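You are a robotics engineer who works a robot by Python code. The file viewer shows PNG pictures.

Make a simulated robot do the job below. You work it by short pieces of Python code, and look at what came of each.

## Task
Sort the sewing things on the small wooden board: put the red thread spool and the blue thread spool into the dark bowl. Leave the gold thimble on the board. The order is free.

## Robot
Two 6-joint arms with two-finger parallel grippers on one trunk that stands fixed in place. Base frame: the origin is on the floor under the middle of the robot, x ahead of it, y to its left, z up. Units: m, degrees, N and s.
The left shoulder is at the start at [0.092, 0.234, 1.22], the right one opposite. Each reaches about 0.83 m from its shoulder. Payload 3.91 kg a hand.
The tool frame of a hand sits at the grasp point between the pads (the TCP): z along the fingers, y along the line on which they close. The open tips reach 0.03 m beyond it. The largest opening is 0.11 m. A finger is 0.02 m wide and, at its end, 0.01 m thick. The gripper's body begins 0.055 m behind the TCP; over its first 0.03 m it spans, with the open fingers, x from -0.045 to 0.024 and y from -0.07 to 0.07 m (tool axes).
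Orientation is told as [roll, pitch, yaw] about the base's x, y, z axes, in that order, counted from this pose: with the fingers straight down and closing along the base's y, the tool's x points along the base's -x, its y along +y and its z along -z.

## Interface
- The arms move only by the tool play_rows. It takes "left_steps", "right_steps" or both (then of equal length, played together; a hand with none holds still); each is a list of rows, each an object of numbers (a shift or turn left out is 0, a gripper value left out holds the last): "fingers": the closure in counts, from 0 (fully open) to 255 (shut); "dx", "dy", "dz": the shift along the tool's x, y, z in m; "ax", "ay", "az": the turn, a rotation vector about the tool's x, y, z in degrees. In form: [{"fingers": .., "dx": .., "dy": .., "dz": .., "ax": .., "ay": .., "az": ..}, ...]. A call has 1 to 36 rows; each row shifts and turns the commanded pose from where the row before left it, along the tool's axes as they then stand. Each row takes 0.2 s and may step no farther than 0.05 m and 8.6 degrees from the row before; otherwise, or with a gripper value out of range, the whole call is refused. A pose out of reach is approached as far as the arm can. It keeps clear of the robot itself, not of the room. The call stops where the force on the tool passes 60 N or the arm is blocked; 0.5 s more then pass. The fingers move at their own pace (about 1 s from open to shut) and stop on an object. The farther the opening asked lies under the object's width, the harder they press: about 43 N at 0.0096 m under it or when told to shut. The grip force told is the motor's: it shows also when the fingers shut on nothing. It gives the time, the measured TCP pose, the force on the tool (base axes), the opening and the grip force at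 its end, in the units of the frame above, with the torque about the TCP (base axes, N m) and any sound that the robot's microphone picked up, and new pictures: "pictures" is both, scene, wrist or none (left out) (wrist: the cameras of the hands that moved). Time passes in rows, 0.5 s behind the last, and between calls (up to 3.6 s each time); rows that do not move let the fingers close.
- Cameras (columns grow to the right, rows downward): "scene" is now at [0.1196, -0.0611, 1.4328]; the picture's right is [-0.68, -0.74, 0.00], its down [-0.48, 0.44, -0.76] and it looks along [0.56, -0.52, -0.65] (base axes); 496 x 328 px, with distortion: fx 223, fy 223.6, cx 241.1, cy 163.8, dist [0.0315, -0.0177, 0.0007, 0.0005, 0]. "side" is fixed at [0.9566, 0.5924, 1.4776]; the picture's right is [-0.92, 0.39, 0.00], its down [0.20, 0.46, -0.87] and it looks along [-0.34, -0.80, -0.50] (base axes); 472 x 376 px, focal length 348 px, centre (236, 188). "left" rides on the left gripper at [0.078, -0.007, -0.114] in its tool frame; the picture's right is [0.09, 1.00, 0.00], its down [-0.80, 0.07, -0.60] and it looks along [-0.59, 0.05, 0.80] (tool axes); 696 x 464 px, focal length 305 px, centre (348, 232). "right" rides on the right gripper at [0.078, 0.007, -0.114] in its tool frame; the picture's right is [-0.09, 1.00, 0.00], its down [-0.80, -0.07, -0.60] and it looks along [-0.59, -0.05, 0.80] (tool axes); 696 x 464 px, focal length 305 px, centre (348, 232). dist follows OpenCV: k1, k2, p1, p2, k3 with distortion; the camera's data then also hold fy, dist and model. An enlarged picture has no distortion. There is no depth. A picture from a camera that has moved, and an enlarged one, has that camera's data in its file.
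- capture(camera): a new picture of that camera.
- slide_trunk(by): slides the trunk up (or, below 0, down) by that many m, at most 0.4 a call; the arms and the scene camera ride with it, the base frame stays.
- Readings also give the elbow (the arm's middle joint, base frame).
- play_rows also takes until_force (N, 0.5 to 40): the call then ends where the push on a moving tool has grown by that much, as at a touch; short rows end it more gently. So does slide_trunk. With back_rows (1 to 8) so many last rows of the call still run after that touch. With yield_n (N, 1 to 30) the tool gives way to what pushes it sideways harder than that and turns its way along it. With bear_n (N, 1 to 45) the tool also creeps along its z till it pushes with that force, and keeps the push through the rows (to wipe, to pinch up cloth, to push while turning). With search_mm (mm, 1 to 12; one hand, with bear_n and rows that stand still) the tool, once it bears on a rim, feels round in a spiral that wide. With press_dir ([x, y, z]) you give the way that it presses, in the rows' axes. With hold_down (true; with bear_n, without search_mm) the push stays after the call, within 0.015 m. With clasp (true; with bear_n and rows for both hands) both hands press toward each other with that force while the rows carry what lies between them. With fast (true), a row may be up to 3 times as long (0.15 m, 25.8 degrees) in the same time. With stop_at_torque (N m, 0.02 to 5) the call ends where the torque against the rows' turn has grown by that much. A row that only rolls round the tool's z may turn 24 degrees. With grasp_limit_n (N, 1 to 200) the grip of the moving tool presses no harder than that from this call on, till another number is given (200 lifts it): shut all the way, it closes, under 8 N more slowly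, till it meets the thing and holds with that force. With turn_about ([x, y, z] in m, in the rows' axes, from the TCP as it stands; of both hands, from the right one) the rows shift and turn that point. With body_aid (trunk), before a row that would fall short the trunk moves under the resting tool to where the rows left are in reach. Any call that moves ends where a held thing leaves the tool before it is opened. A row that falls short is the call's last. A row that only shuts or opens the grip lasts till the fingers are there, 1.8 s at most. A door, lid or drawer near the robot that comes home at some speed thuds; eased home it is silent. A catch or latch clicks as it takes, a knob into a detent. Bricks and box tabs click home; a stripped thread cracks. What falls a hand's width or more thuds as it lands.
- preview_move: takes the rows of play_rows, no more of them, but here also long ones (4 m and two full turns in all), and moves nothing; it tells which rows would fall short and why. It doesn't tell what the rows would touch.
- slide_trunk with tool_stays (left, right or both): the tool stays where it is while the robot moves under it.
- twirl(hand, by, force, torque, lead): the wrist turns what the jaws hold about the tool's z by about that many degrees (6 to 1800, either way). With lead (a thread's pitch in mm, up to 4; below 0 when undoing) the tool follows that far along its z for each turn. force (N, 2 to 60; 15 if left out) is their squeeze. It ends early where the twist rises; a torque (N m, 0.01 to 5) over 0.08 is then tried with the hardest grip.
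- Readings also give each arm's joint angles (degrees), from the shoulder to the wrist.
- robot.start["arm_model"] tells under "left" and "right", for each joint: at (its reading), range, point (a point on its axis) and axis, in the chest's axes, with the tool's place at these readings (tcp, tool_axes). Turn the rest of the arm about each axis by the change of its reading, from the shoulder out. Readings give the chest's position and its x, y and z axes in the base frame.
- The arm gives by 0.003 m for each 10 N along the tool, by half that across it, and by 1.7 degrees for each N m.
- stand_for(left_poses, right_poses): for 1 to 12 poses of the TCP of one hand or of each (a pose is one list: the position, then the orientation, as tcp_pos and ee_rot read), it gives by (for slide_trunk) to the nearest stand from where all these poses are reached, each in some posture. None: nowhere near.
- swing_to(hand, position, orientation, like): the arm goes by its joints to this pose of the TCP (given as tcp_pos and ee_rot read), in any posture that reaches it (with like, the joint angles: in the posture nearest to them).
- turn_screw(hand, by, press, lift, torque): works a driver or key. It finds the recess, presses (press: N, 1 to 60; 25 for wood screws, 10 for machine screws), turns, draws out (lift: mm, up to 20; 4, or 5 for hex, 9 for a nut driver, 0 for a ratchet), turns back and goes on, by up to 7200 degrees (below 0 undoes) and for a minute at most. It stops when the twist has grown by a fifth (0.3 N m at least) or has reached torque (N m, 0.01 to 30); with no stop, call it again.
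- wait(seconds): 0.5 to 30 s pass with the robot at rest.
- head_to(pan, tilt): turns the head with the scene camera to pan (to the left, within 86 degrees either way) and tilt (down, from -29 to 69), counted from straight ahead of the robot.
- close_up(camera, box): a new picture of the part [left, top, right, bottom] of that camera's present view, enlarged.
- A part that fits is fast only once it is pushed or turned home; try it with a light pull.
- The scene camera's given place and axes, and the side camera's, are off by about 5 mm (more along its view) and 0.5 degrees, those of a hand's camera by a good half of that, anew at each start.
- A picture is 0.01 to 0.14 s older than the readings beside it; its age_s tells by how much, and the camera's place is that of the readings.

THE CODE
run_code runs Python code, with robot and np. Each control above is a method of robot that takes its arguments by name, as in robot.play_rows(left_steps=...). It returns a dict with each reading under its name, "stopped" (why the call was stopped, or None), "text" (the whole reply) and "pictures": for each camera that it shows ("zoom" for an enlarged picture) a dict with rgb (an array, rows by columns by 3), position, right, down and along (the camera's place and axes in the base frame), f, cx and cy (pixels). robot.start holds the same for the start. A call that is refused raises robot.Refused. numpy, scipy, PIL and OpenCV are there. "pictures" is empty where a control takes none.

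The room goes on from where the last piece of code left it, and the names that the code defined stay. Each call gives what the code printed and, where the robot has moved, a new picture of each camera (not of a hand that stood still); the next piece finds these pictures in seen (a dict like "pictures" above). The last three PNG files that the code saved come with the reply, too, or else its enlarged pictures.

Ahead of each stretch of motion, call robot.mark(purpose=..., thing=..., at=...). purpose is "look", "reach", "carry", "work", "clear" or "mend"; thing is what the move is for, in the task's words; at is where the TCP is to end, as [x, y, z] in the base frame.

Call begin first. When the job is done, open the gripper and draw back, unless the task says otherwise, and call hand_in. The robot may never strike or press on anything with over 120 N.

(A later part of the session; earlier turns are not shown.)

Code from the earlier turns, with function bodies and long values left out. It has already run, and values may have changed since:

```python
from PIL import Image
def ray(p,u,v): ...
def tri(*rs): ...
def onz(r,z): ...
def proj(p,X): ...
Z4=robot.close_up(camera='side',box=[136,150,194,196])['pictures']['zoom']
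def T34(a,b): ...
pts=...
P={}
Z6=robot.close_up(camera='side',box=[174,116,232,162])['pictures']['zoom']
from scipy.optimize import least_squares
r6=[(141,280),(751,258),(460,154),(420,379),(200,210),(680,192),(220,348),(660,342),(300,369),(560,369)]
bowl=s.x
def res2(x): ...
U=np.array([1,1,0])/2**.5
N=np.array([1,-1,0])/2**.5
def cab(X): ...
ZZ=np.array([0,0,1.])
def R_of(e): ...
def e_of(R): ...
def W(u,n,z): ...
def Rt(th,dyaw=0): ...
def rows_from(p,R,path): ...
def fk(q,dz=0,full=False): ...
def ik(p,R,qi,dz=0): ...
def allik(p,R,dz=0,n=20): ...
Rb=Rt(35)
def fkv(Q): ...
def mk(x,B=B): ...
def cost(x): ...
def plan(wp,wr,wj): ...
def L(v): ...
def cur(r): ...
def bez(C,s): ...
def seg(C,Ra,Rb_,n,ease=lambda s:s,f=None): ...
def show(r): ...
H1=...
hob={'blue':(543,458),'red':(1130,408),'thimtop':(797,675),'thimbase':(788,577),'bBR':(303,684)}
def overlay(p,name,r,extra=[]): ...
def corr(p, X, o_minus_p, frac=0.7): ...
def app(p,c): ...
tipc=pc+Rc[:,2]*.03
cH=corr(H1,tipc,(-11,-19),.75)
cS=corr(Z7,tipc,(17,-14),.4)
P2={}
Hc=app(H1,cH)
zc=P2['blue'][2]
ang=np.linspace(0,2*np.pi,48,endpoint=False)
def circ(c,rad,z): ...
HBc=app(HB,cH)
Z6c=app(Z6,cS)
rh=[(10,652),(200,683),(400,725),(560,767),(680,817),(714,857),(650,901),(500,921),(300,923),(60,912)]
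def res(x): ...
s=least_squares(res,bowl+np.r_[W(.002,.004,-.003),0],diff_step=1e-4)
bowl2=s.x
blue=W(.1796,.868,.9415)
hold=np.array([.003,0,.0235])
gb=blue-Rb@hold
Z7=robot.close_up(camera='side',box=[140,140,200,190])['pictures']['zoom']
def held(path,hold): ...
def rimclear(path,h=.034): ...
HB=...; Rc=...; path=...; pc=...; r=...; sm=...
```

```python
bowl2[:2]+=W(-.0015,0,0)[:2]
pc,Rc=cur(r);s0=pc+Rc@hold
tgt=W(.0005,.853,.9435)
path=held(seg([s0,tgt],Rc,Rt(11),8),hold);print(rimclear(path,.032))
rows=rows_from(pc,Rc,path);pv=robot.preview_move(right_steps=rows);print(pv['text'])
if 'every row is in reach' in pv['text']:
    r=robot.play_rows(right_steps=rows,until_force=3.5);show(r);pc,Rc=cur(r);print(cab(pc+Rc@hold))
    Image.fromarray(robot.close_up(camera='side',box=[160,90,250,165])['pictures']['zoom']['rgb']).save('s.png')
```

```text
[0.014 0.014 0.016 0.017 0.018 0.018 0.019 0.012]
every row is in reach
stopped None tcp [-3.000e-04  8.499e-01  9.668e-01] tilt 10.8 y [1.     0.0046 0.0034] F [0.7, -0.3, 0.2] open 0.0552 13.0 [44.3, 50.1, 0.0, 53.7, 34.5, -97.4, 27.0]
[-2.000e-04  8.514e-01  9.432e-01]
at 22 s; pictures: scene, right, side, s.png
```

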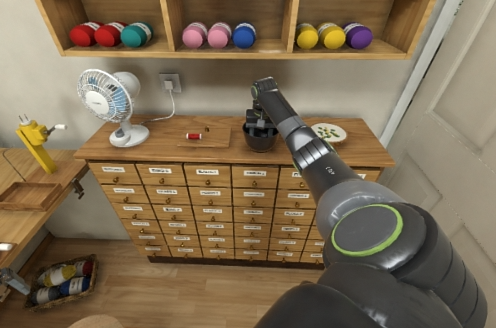

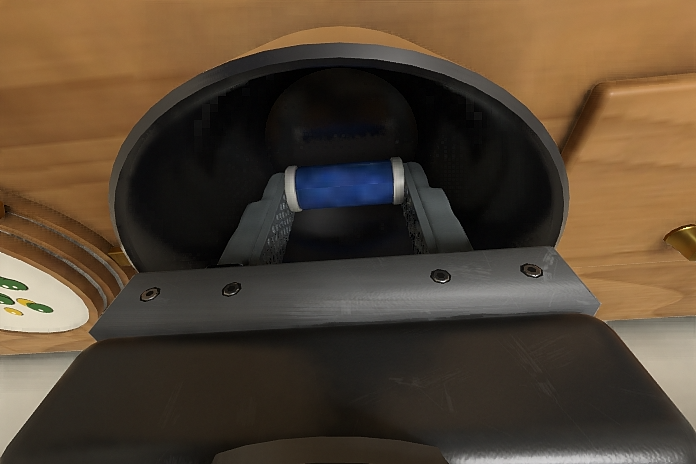

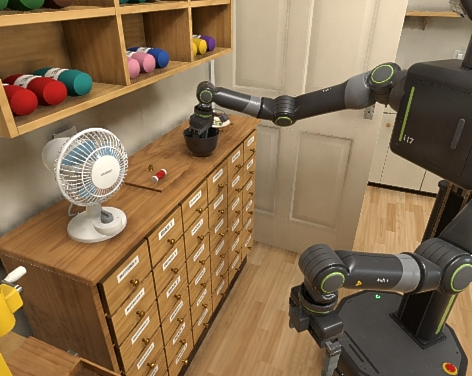

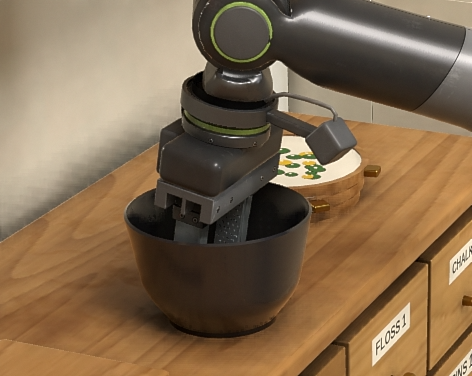

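```python
red=W(.261,.8675,.9415);Rr=Rt(42);gr=red-Rr@hold
pc,Rc=cur(r);s0=pc+Rc@hold
def to_red(pc,Rc):
    s0=pc+Rc@hold;a=W(.002,.846,1.015);e=red-Rr[:,2]*.035
    p1=held(seg([s0,a],Rc,Rt(18),5,ease=lambda s:.5*s+.5*s*s),hold)
    p2=held(seg([a,W(.003,.843,1.075),W(.13,.835,1.07),W(.255,.815,1.01),e],Rt(18),Rr,13,ease=lambda s:1.3*s-.3*s*s),hold)
    p2=[(p,R,85 if i>=3 else None) for i,(p,R,f) in enumerate(p2)]
    return p1+p2
path=to_red(pc,Rc);print(rimclear(path,.036))
pv=robot.preview_move(right_steps=rows_from(pc,Rc,path+[(gr,Rr,None)]));print(pv['text'])
robot.mark(purpose='clear',thing='blue thread spool',at=L(path[4][0]))
r=robot.play_rows(right_steps=[{'fingers':108}]);show(r);print([l for l in r['text'].split('\n') if 'sound' in l])
```

```text
[0.015 0.015 0.015 0.014 0.012 0.017 0.029 0.033 0.034 0.03  0.032 0.053
 0.077 0.098 0.115 0.127 0.129 0.129]
every row is in reach
stopped None tcp [-5.000e-04  8.494e-01  9.671e-01] tilt 10.8 y [1.     0.0046 0.0034] F [-1.7, 0.1, 0.5] open 0.0624 0.1 [44.3, 50.1, 0.0, 53.5, 34.5, -97.4, 27.0]
[]
at 23 s; pictures: scene, right, side
```

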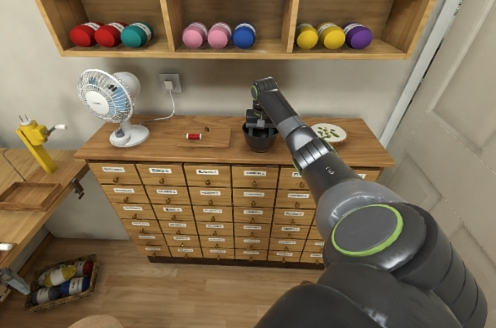

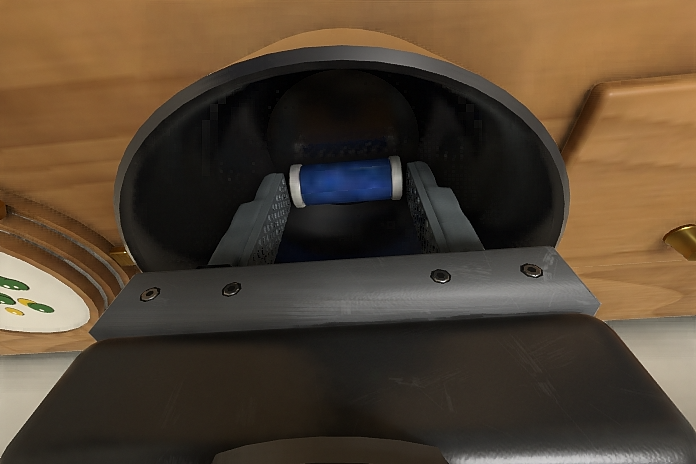

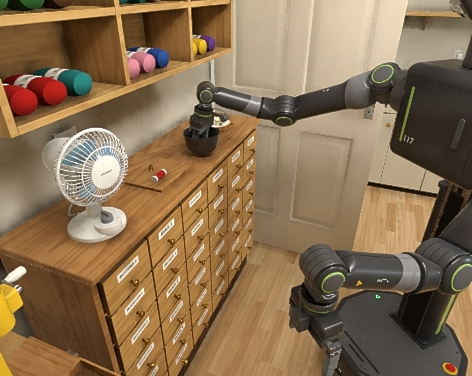

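```python
Hb=app(seen['right'],cH)
for z in (.933,.936,.939):
    a=onz(ray(Hb,293,186),z);b=onz(ray(Hb,400,178),z);print(z,cab((a+b)/2),np.linalg.norm(a-b))
pc,Rc=cur(r);path=to_red(pc,Rc);rows=rows_from(pc,Rc,path)
print(max(np.linalg.norm([q['dx'],q['dy'],q['dz']]) for q in rows))
robot.mark(purpose='reach',thing='red thread spool',at=L(gr))
r=robot.play_rows(right_steps=rows);show(r);print(cab(path[-1][0]))
H2=app(robot.close_up(camera='right',box=[200,80,500,230])['pictures']['zoom'],cH)
ends=[red+sg*.028*U+.0115*(np.cos(a)*N+np.sin(a)*ZZ) for sg in(-1,1) for a in ang[::3]]
overlay(H2,'h2.png',r,ends)
```

```text
0.933 [1.000e-04 8.561e-01 9.330e-01] 0.05836706403052814
0.936 [3.000e-04 8.537e-01 9.360e-01] 0.057045511313562204
0.939 [4.000e-04 8.514e-01 9.390e-01] 0.055723958596596346
0.031632077937022884
stopped None tcp [0.2624 0.8296 0.9868] tilt 41.6 y [ 1.      0.0023 -0.0026] F [0.3, -0.3, 0.2] open 0.0733 0.1 [56.5, 19.9, 0.0, 51.1, -11.1, -77.9, 44.5]
[0.261  0.8306 0.987 ]
at 28 s; pictures: scene, right, side, h2.png
```

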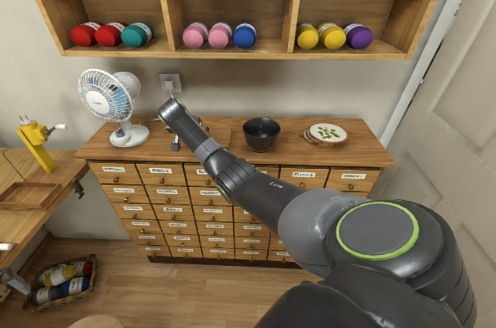

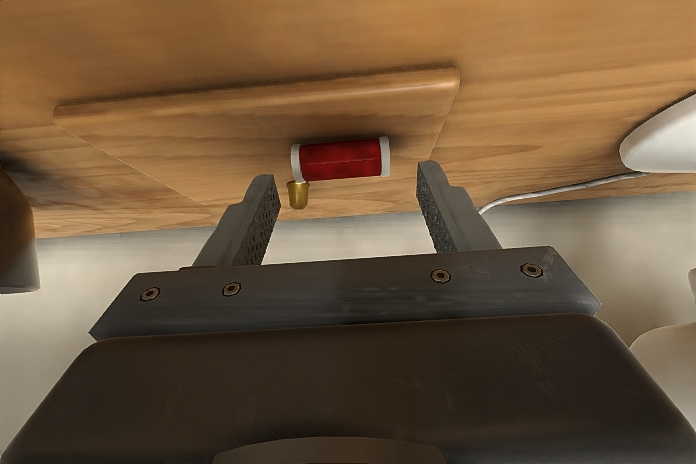

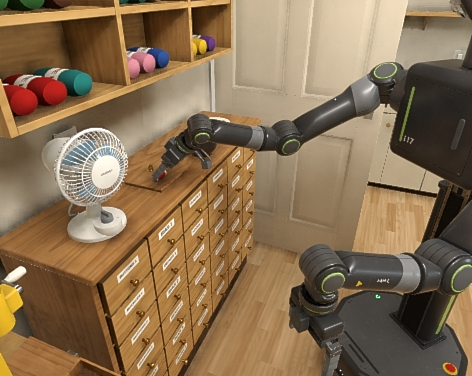

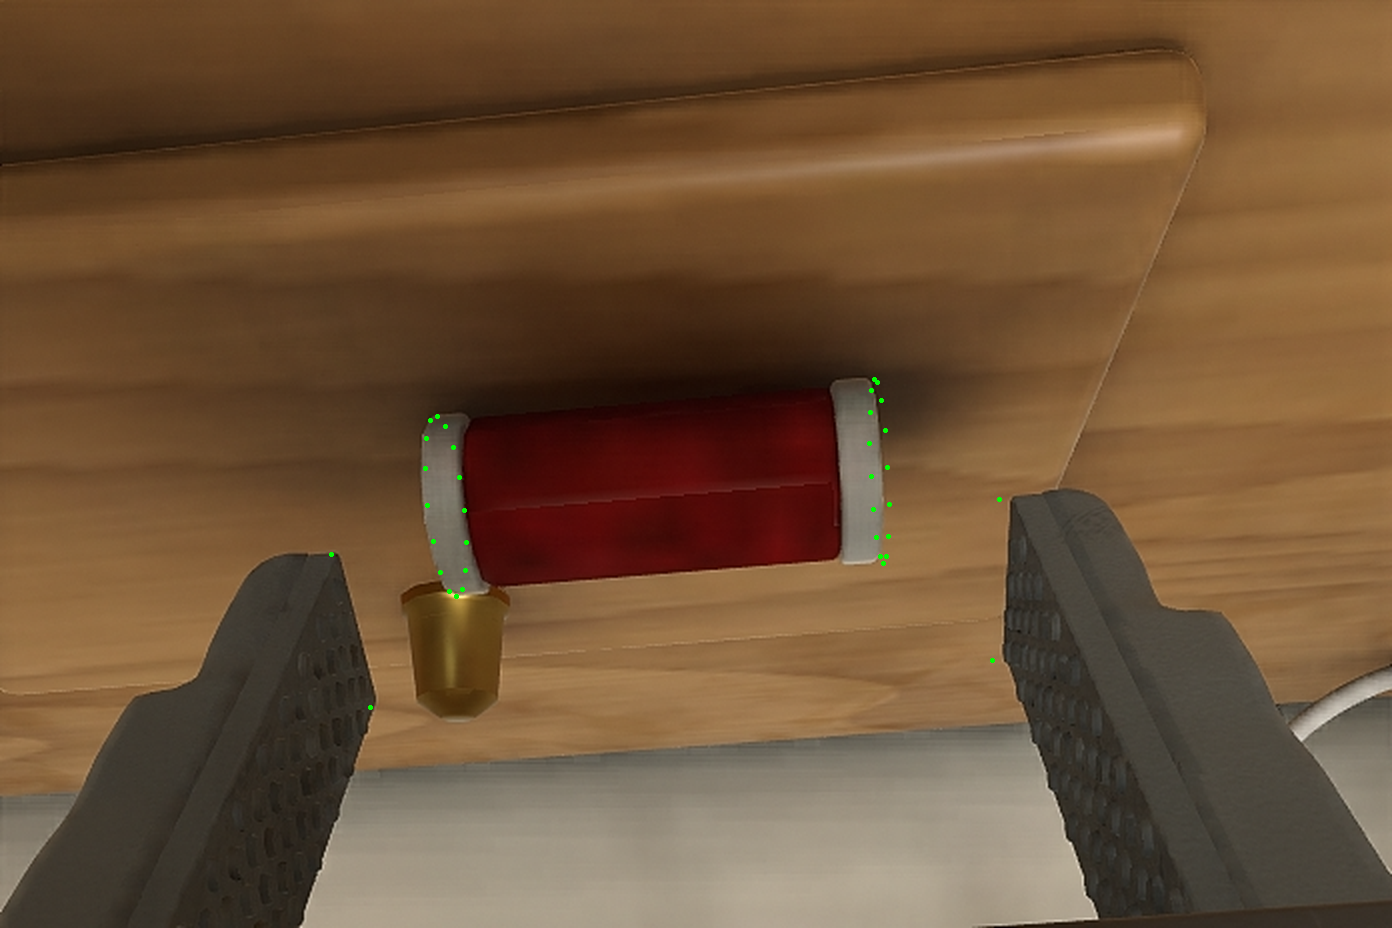

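```python
red=W(.2602,.8675,.9415);gr=red-Rr@hold
pc,Rc=cur(r)
r=robot.play_rows(right_steps=rows_from(pc,Rc,seg([pc,gr],Rc,Rr,5)),until_force=5);show(r);print(cab(gr))
if np.linalg.norm(cur(r)[0]-gr)<.003:
    r=robot.play_rows(right_steps=[{'fingers':255}],grasp_limit_n=16);show(r)
    if .05<r['right_opening']<.06:
        pc,Rc=cur(r);s0=pc+Rc@hold
        path=held(seg([s0,W(.258,.845,1.02),W(.19,.835,1.07),W(.02,.832,1.075),W(.001,.832,1.028)],Rc,Rt(16),16,ease=sm),hold)
        print(rimclear(path,.028))
        rows=rows_from(pc,Rc,path);pv=robot.preview_move(right_steps=rows);print(pv['text'])
        if 'every row is in reach' in pv['text'] and rimclear(path,.028).min()>.015:
            robot.mark(purpose='carry',thing='red thread spool',at=L(W(.0005,.827,.943)-Rt(9)@hold))
            r=robot.play_rows(right_steps=rows);show(r)
            HB=robot.close_up(camera='right',box=[170,0,530,240])['pictures']['zoom']
            HB['rgb']=(255*(HB['rgb']/255.)**.6).astype(np.uint8)
            ends=[W(.0003,.853,.937)+sg*.028*U+.0115*(np.cos(a)*N+np.sin(a)*ZZ) for sg in(-1,1) for a in ang[::3]]
            overlay(app(HB,cH),'hb.png',r,circ(bowl2,bowl2[3],bowl2[2])+circ(bowl2,.0395,.9255)+ends)
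```

```text
stopped None tcp [0.259  0.8548 0.9608] tilt 42.1 y [ 1.     -0.0029  0.0013] F [0.2, 0.1, -0.7] open 0.0733 0.0 [58.9, 20.8, 0.0, 40.0, -11.1, -68.4, 45.4]
[0.2602 0.854  0.961 ]
stopped None tcp [0.259  0.8551 0.961 ] tilt 42.2 y [ 1.     -0.0041 -0.0013] F [-0.3, -0.1, 1.0] open 0.0553 12.9 [59.1, 20.8, 0.0, 39.5, -11.3, -68.3, 45.4]
[0.121 0.121 0.12  0.117 0.113 0.095 0.073 0.052 0.037 0.038 0.037 0.034
 0.029 0.024 0.024 0.023]
every row is in reach
stopped None tcp [0.0031 0.8289 1.0514] tilt 16.4 y [ 1.     -0.001   0.0033] F [0.1, 0.1, -0.3] open 0.0552 12.7 [43.6, 55.0, 0.0, 69.9, 37.7, -106.4, 34.0]
at 37 s; pictures: scene, right, side, hb.png
```

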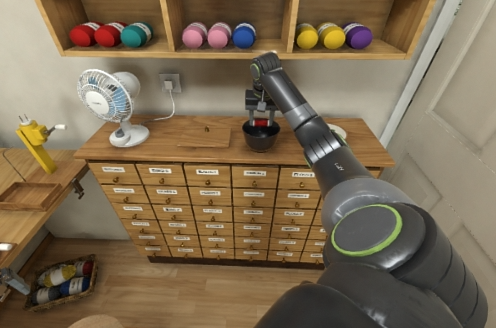

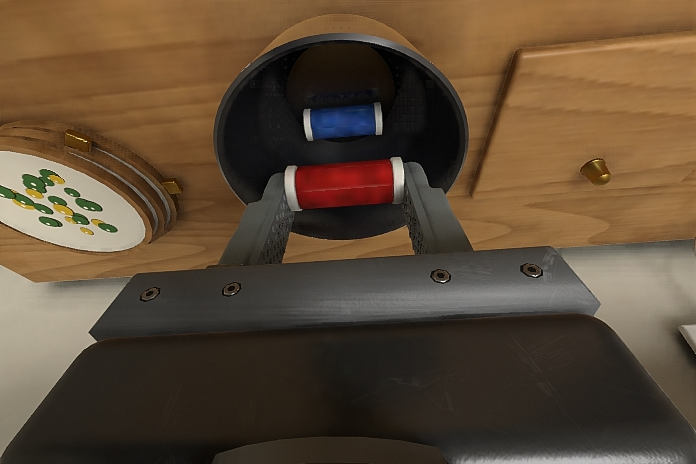

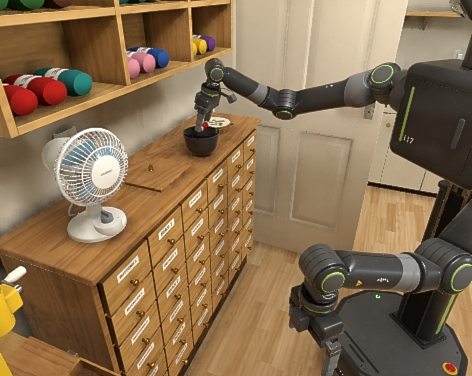

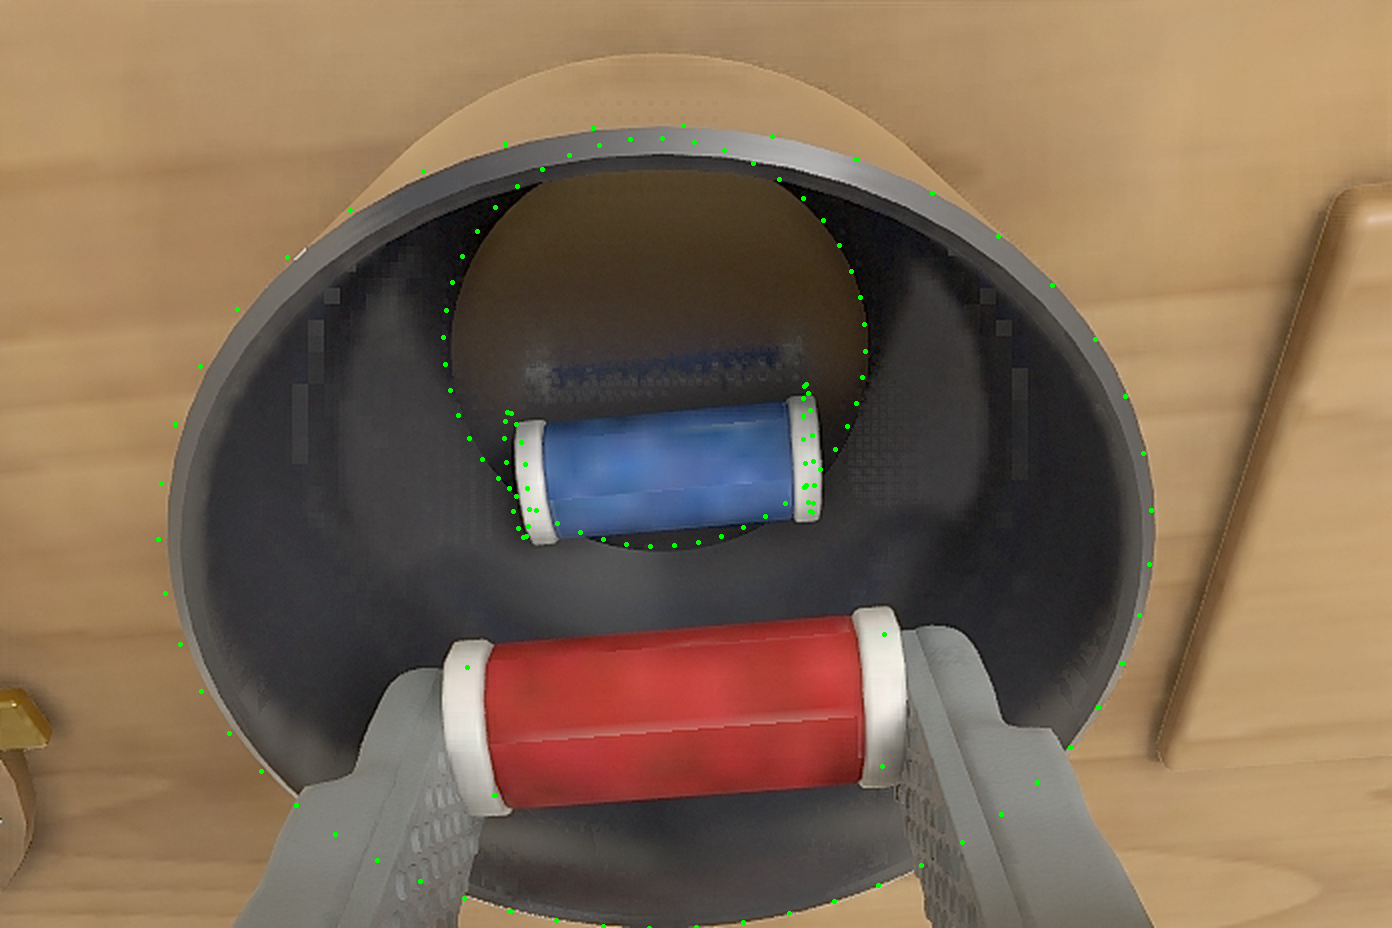

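```python
pc,Rc=cur(r);s0=pc+Rc@hold
tgt=W(.0015,.8275,.943)
path=held(seg([s0,W(.002,.835,.985),tgt],Rc,Rt(8),8),hold);print(rimclear(path,.028))
rows=rows_from(pc,Rc,path);pv=robot.preview_move(right_steps=rows);print(pv['text'])
if 'every row is in reach' in pv['text'] and rimclear(path,.028).min()>.008:
    r=robot.play_rows(right_steps=rows,until_force=3.5);show(r);pc,Rc=cur(r);print(cab(pc+Rc@hold))
    if np.linalg.norm(pc+Rc@hold-tgt)<.004:
        robot.mark(purpose='clear',thing='red thread spool',at=L(W(.002,.76,1.11)))
        r=robot.play_rows(right_steps=[{'fingers':109}]);show(r)
```

```text
[0.02  0.02  0.019 0.018 0.017 0.016 0.015 0.013]
every row is in reach
stopped None tcp [0.001  0.8248 0.9661] tilt 7.7 y [ 1.      0.0017 -0.    ] F [0.8, -0.2, 1.9] open 0.0552 12.9 [41.0, 50.7, 0.0, 59.6, 37.9, -102.0, 30.2]
[0.001  0.8249 0.9424]
stopped None tcp [0.     0.8267 0.9647] tilt 7.7 y [1.     0.003  0.0035] F [-0.4, -1.4, 1.3] open 0.062 0.0 [41.2, 50.7, 0.0, 59.3, 38.0, -101.9, 30.1]
at 43 s; pictures: scene, right, side
```

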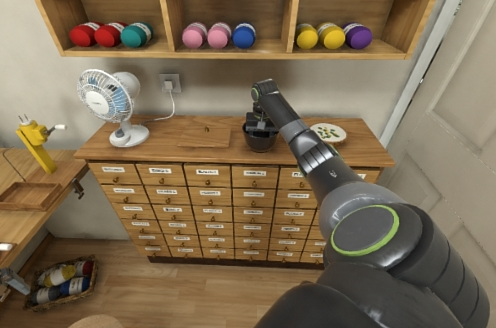

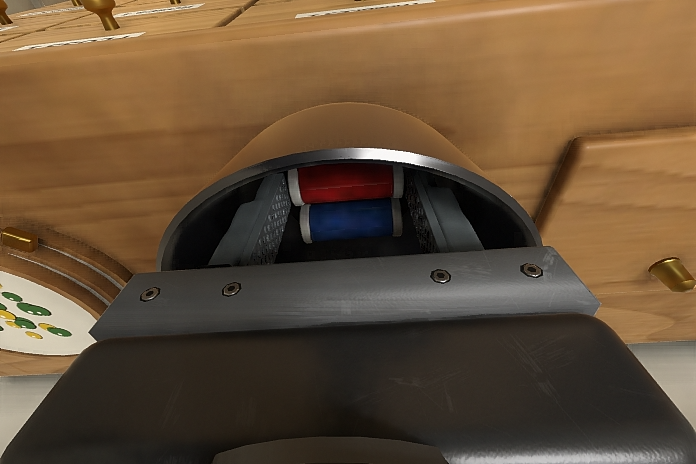

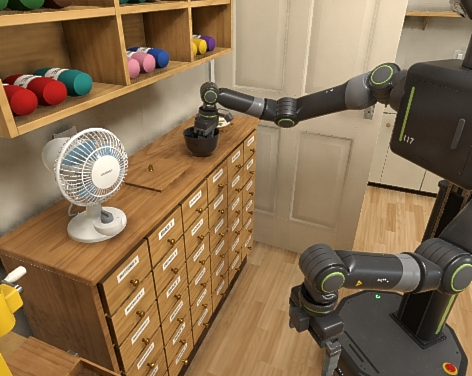

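```python
pc,Rc=cur(r);s0=pc+Rc@hold;a=W(.001,.834,1.015)
p1=held(seg([s0,a],Rc,Rt(15),5,ease=lambda s:.5*s+.5*s*s),hold)
p2=held(seg([a,W(.001,.836,1.075),W(.001,.805,1.11)],Rt(15),Rt(24),6,ease=lambda s:1.3*s-.3*s*s),hold)
path=p1+[(p,R,0 if i>=2 else None) for i,(p,R,f) in enumerate(p2)]
print(rimclear(path,.031))
rows=rows_from(pc,Rc,path);pv=robot.preview_move(right_steps=rows);print(pv['text'])
if 'every row is in reach' in pv['text']:
    robot.mark(purpose='clear',thing='red thread spool',at=L(path[-1][0]))
    r=robot.play_rows(right_steps=rows);show(r)
    Image.fromarray(robot.close_up(camera='side',box=[125,115,235,200])['pictures']['zoom']['rgb']).save('e1.png')
    Image.fromarray(robot.close_up(camera='right',box=[230,0,470,160])['pictures']['zoom']['rgb']).save('e2.png')
```

```text
[0.012 0.013 0.015 0.017 0.019 0.027 0.044 0.058 0.071 0.081 0.09 ]
every row is in reach
stopped None tcp [0.0025 0.7954 1.1347] tilt 24.2 y [ 1.     -0.001  -0.0016] F [0.2, 0.9, 0.6] open 0.1094 0.0 [44.8, 60.3, 0.0, 84.9, 40.6, -114.0, 41.2]
at 45 s; pictures: scene, right, side, e1.png, e2.png
```

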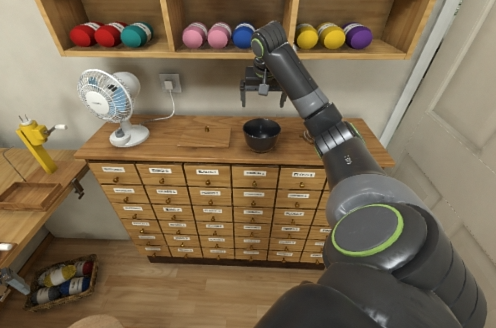

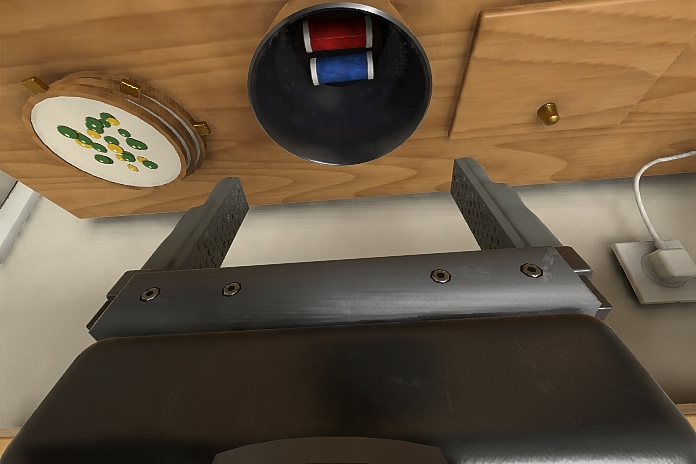

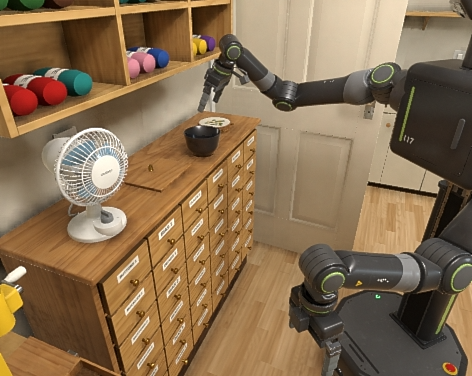

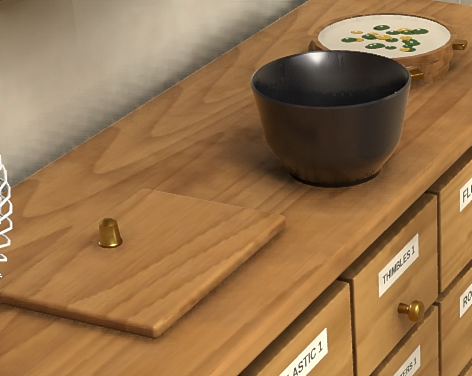

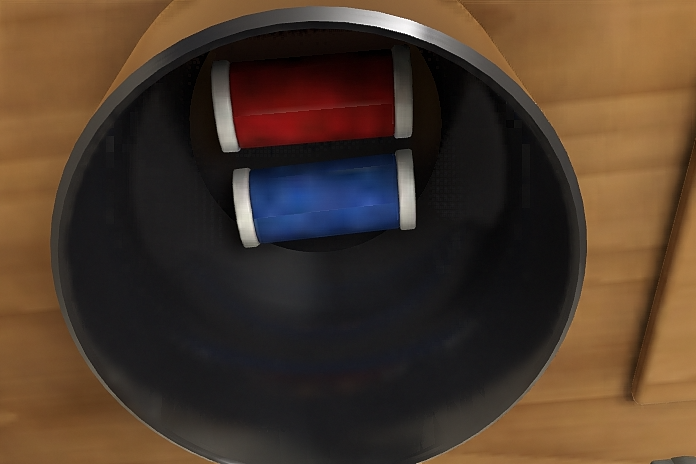

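Request:
hand_in()

```text
Handed in.
```

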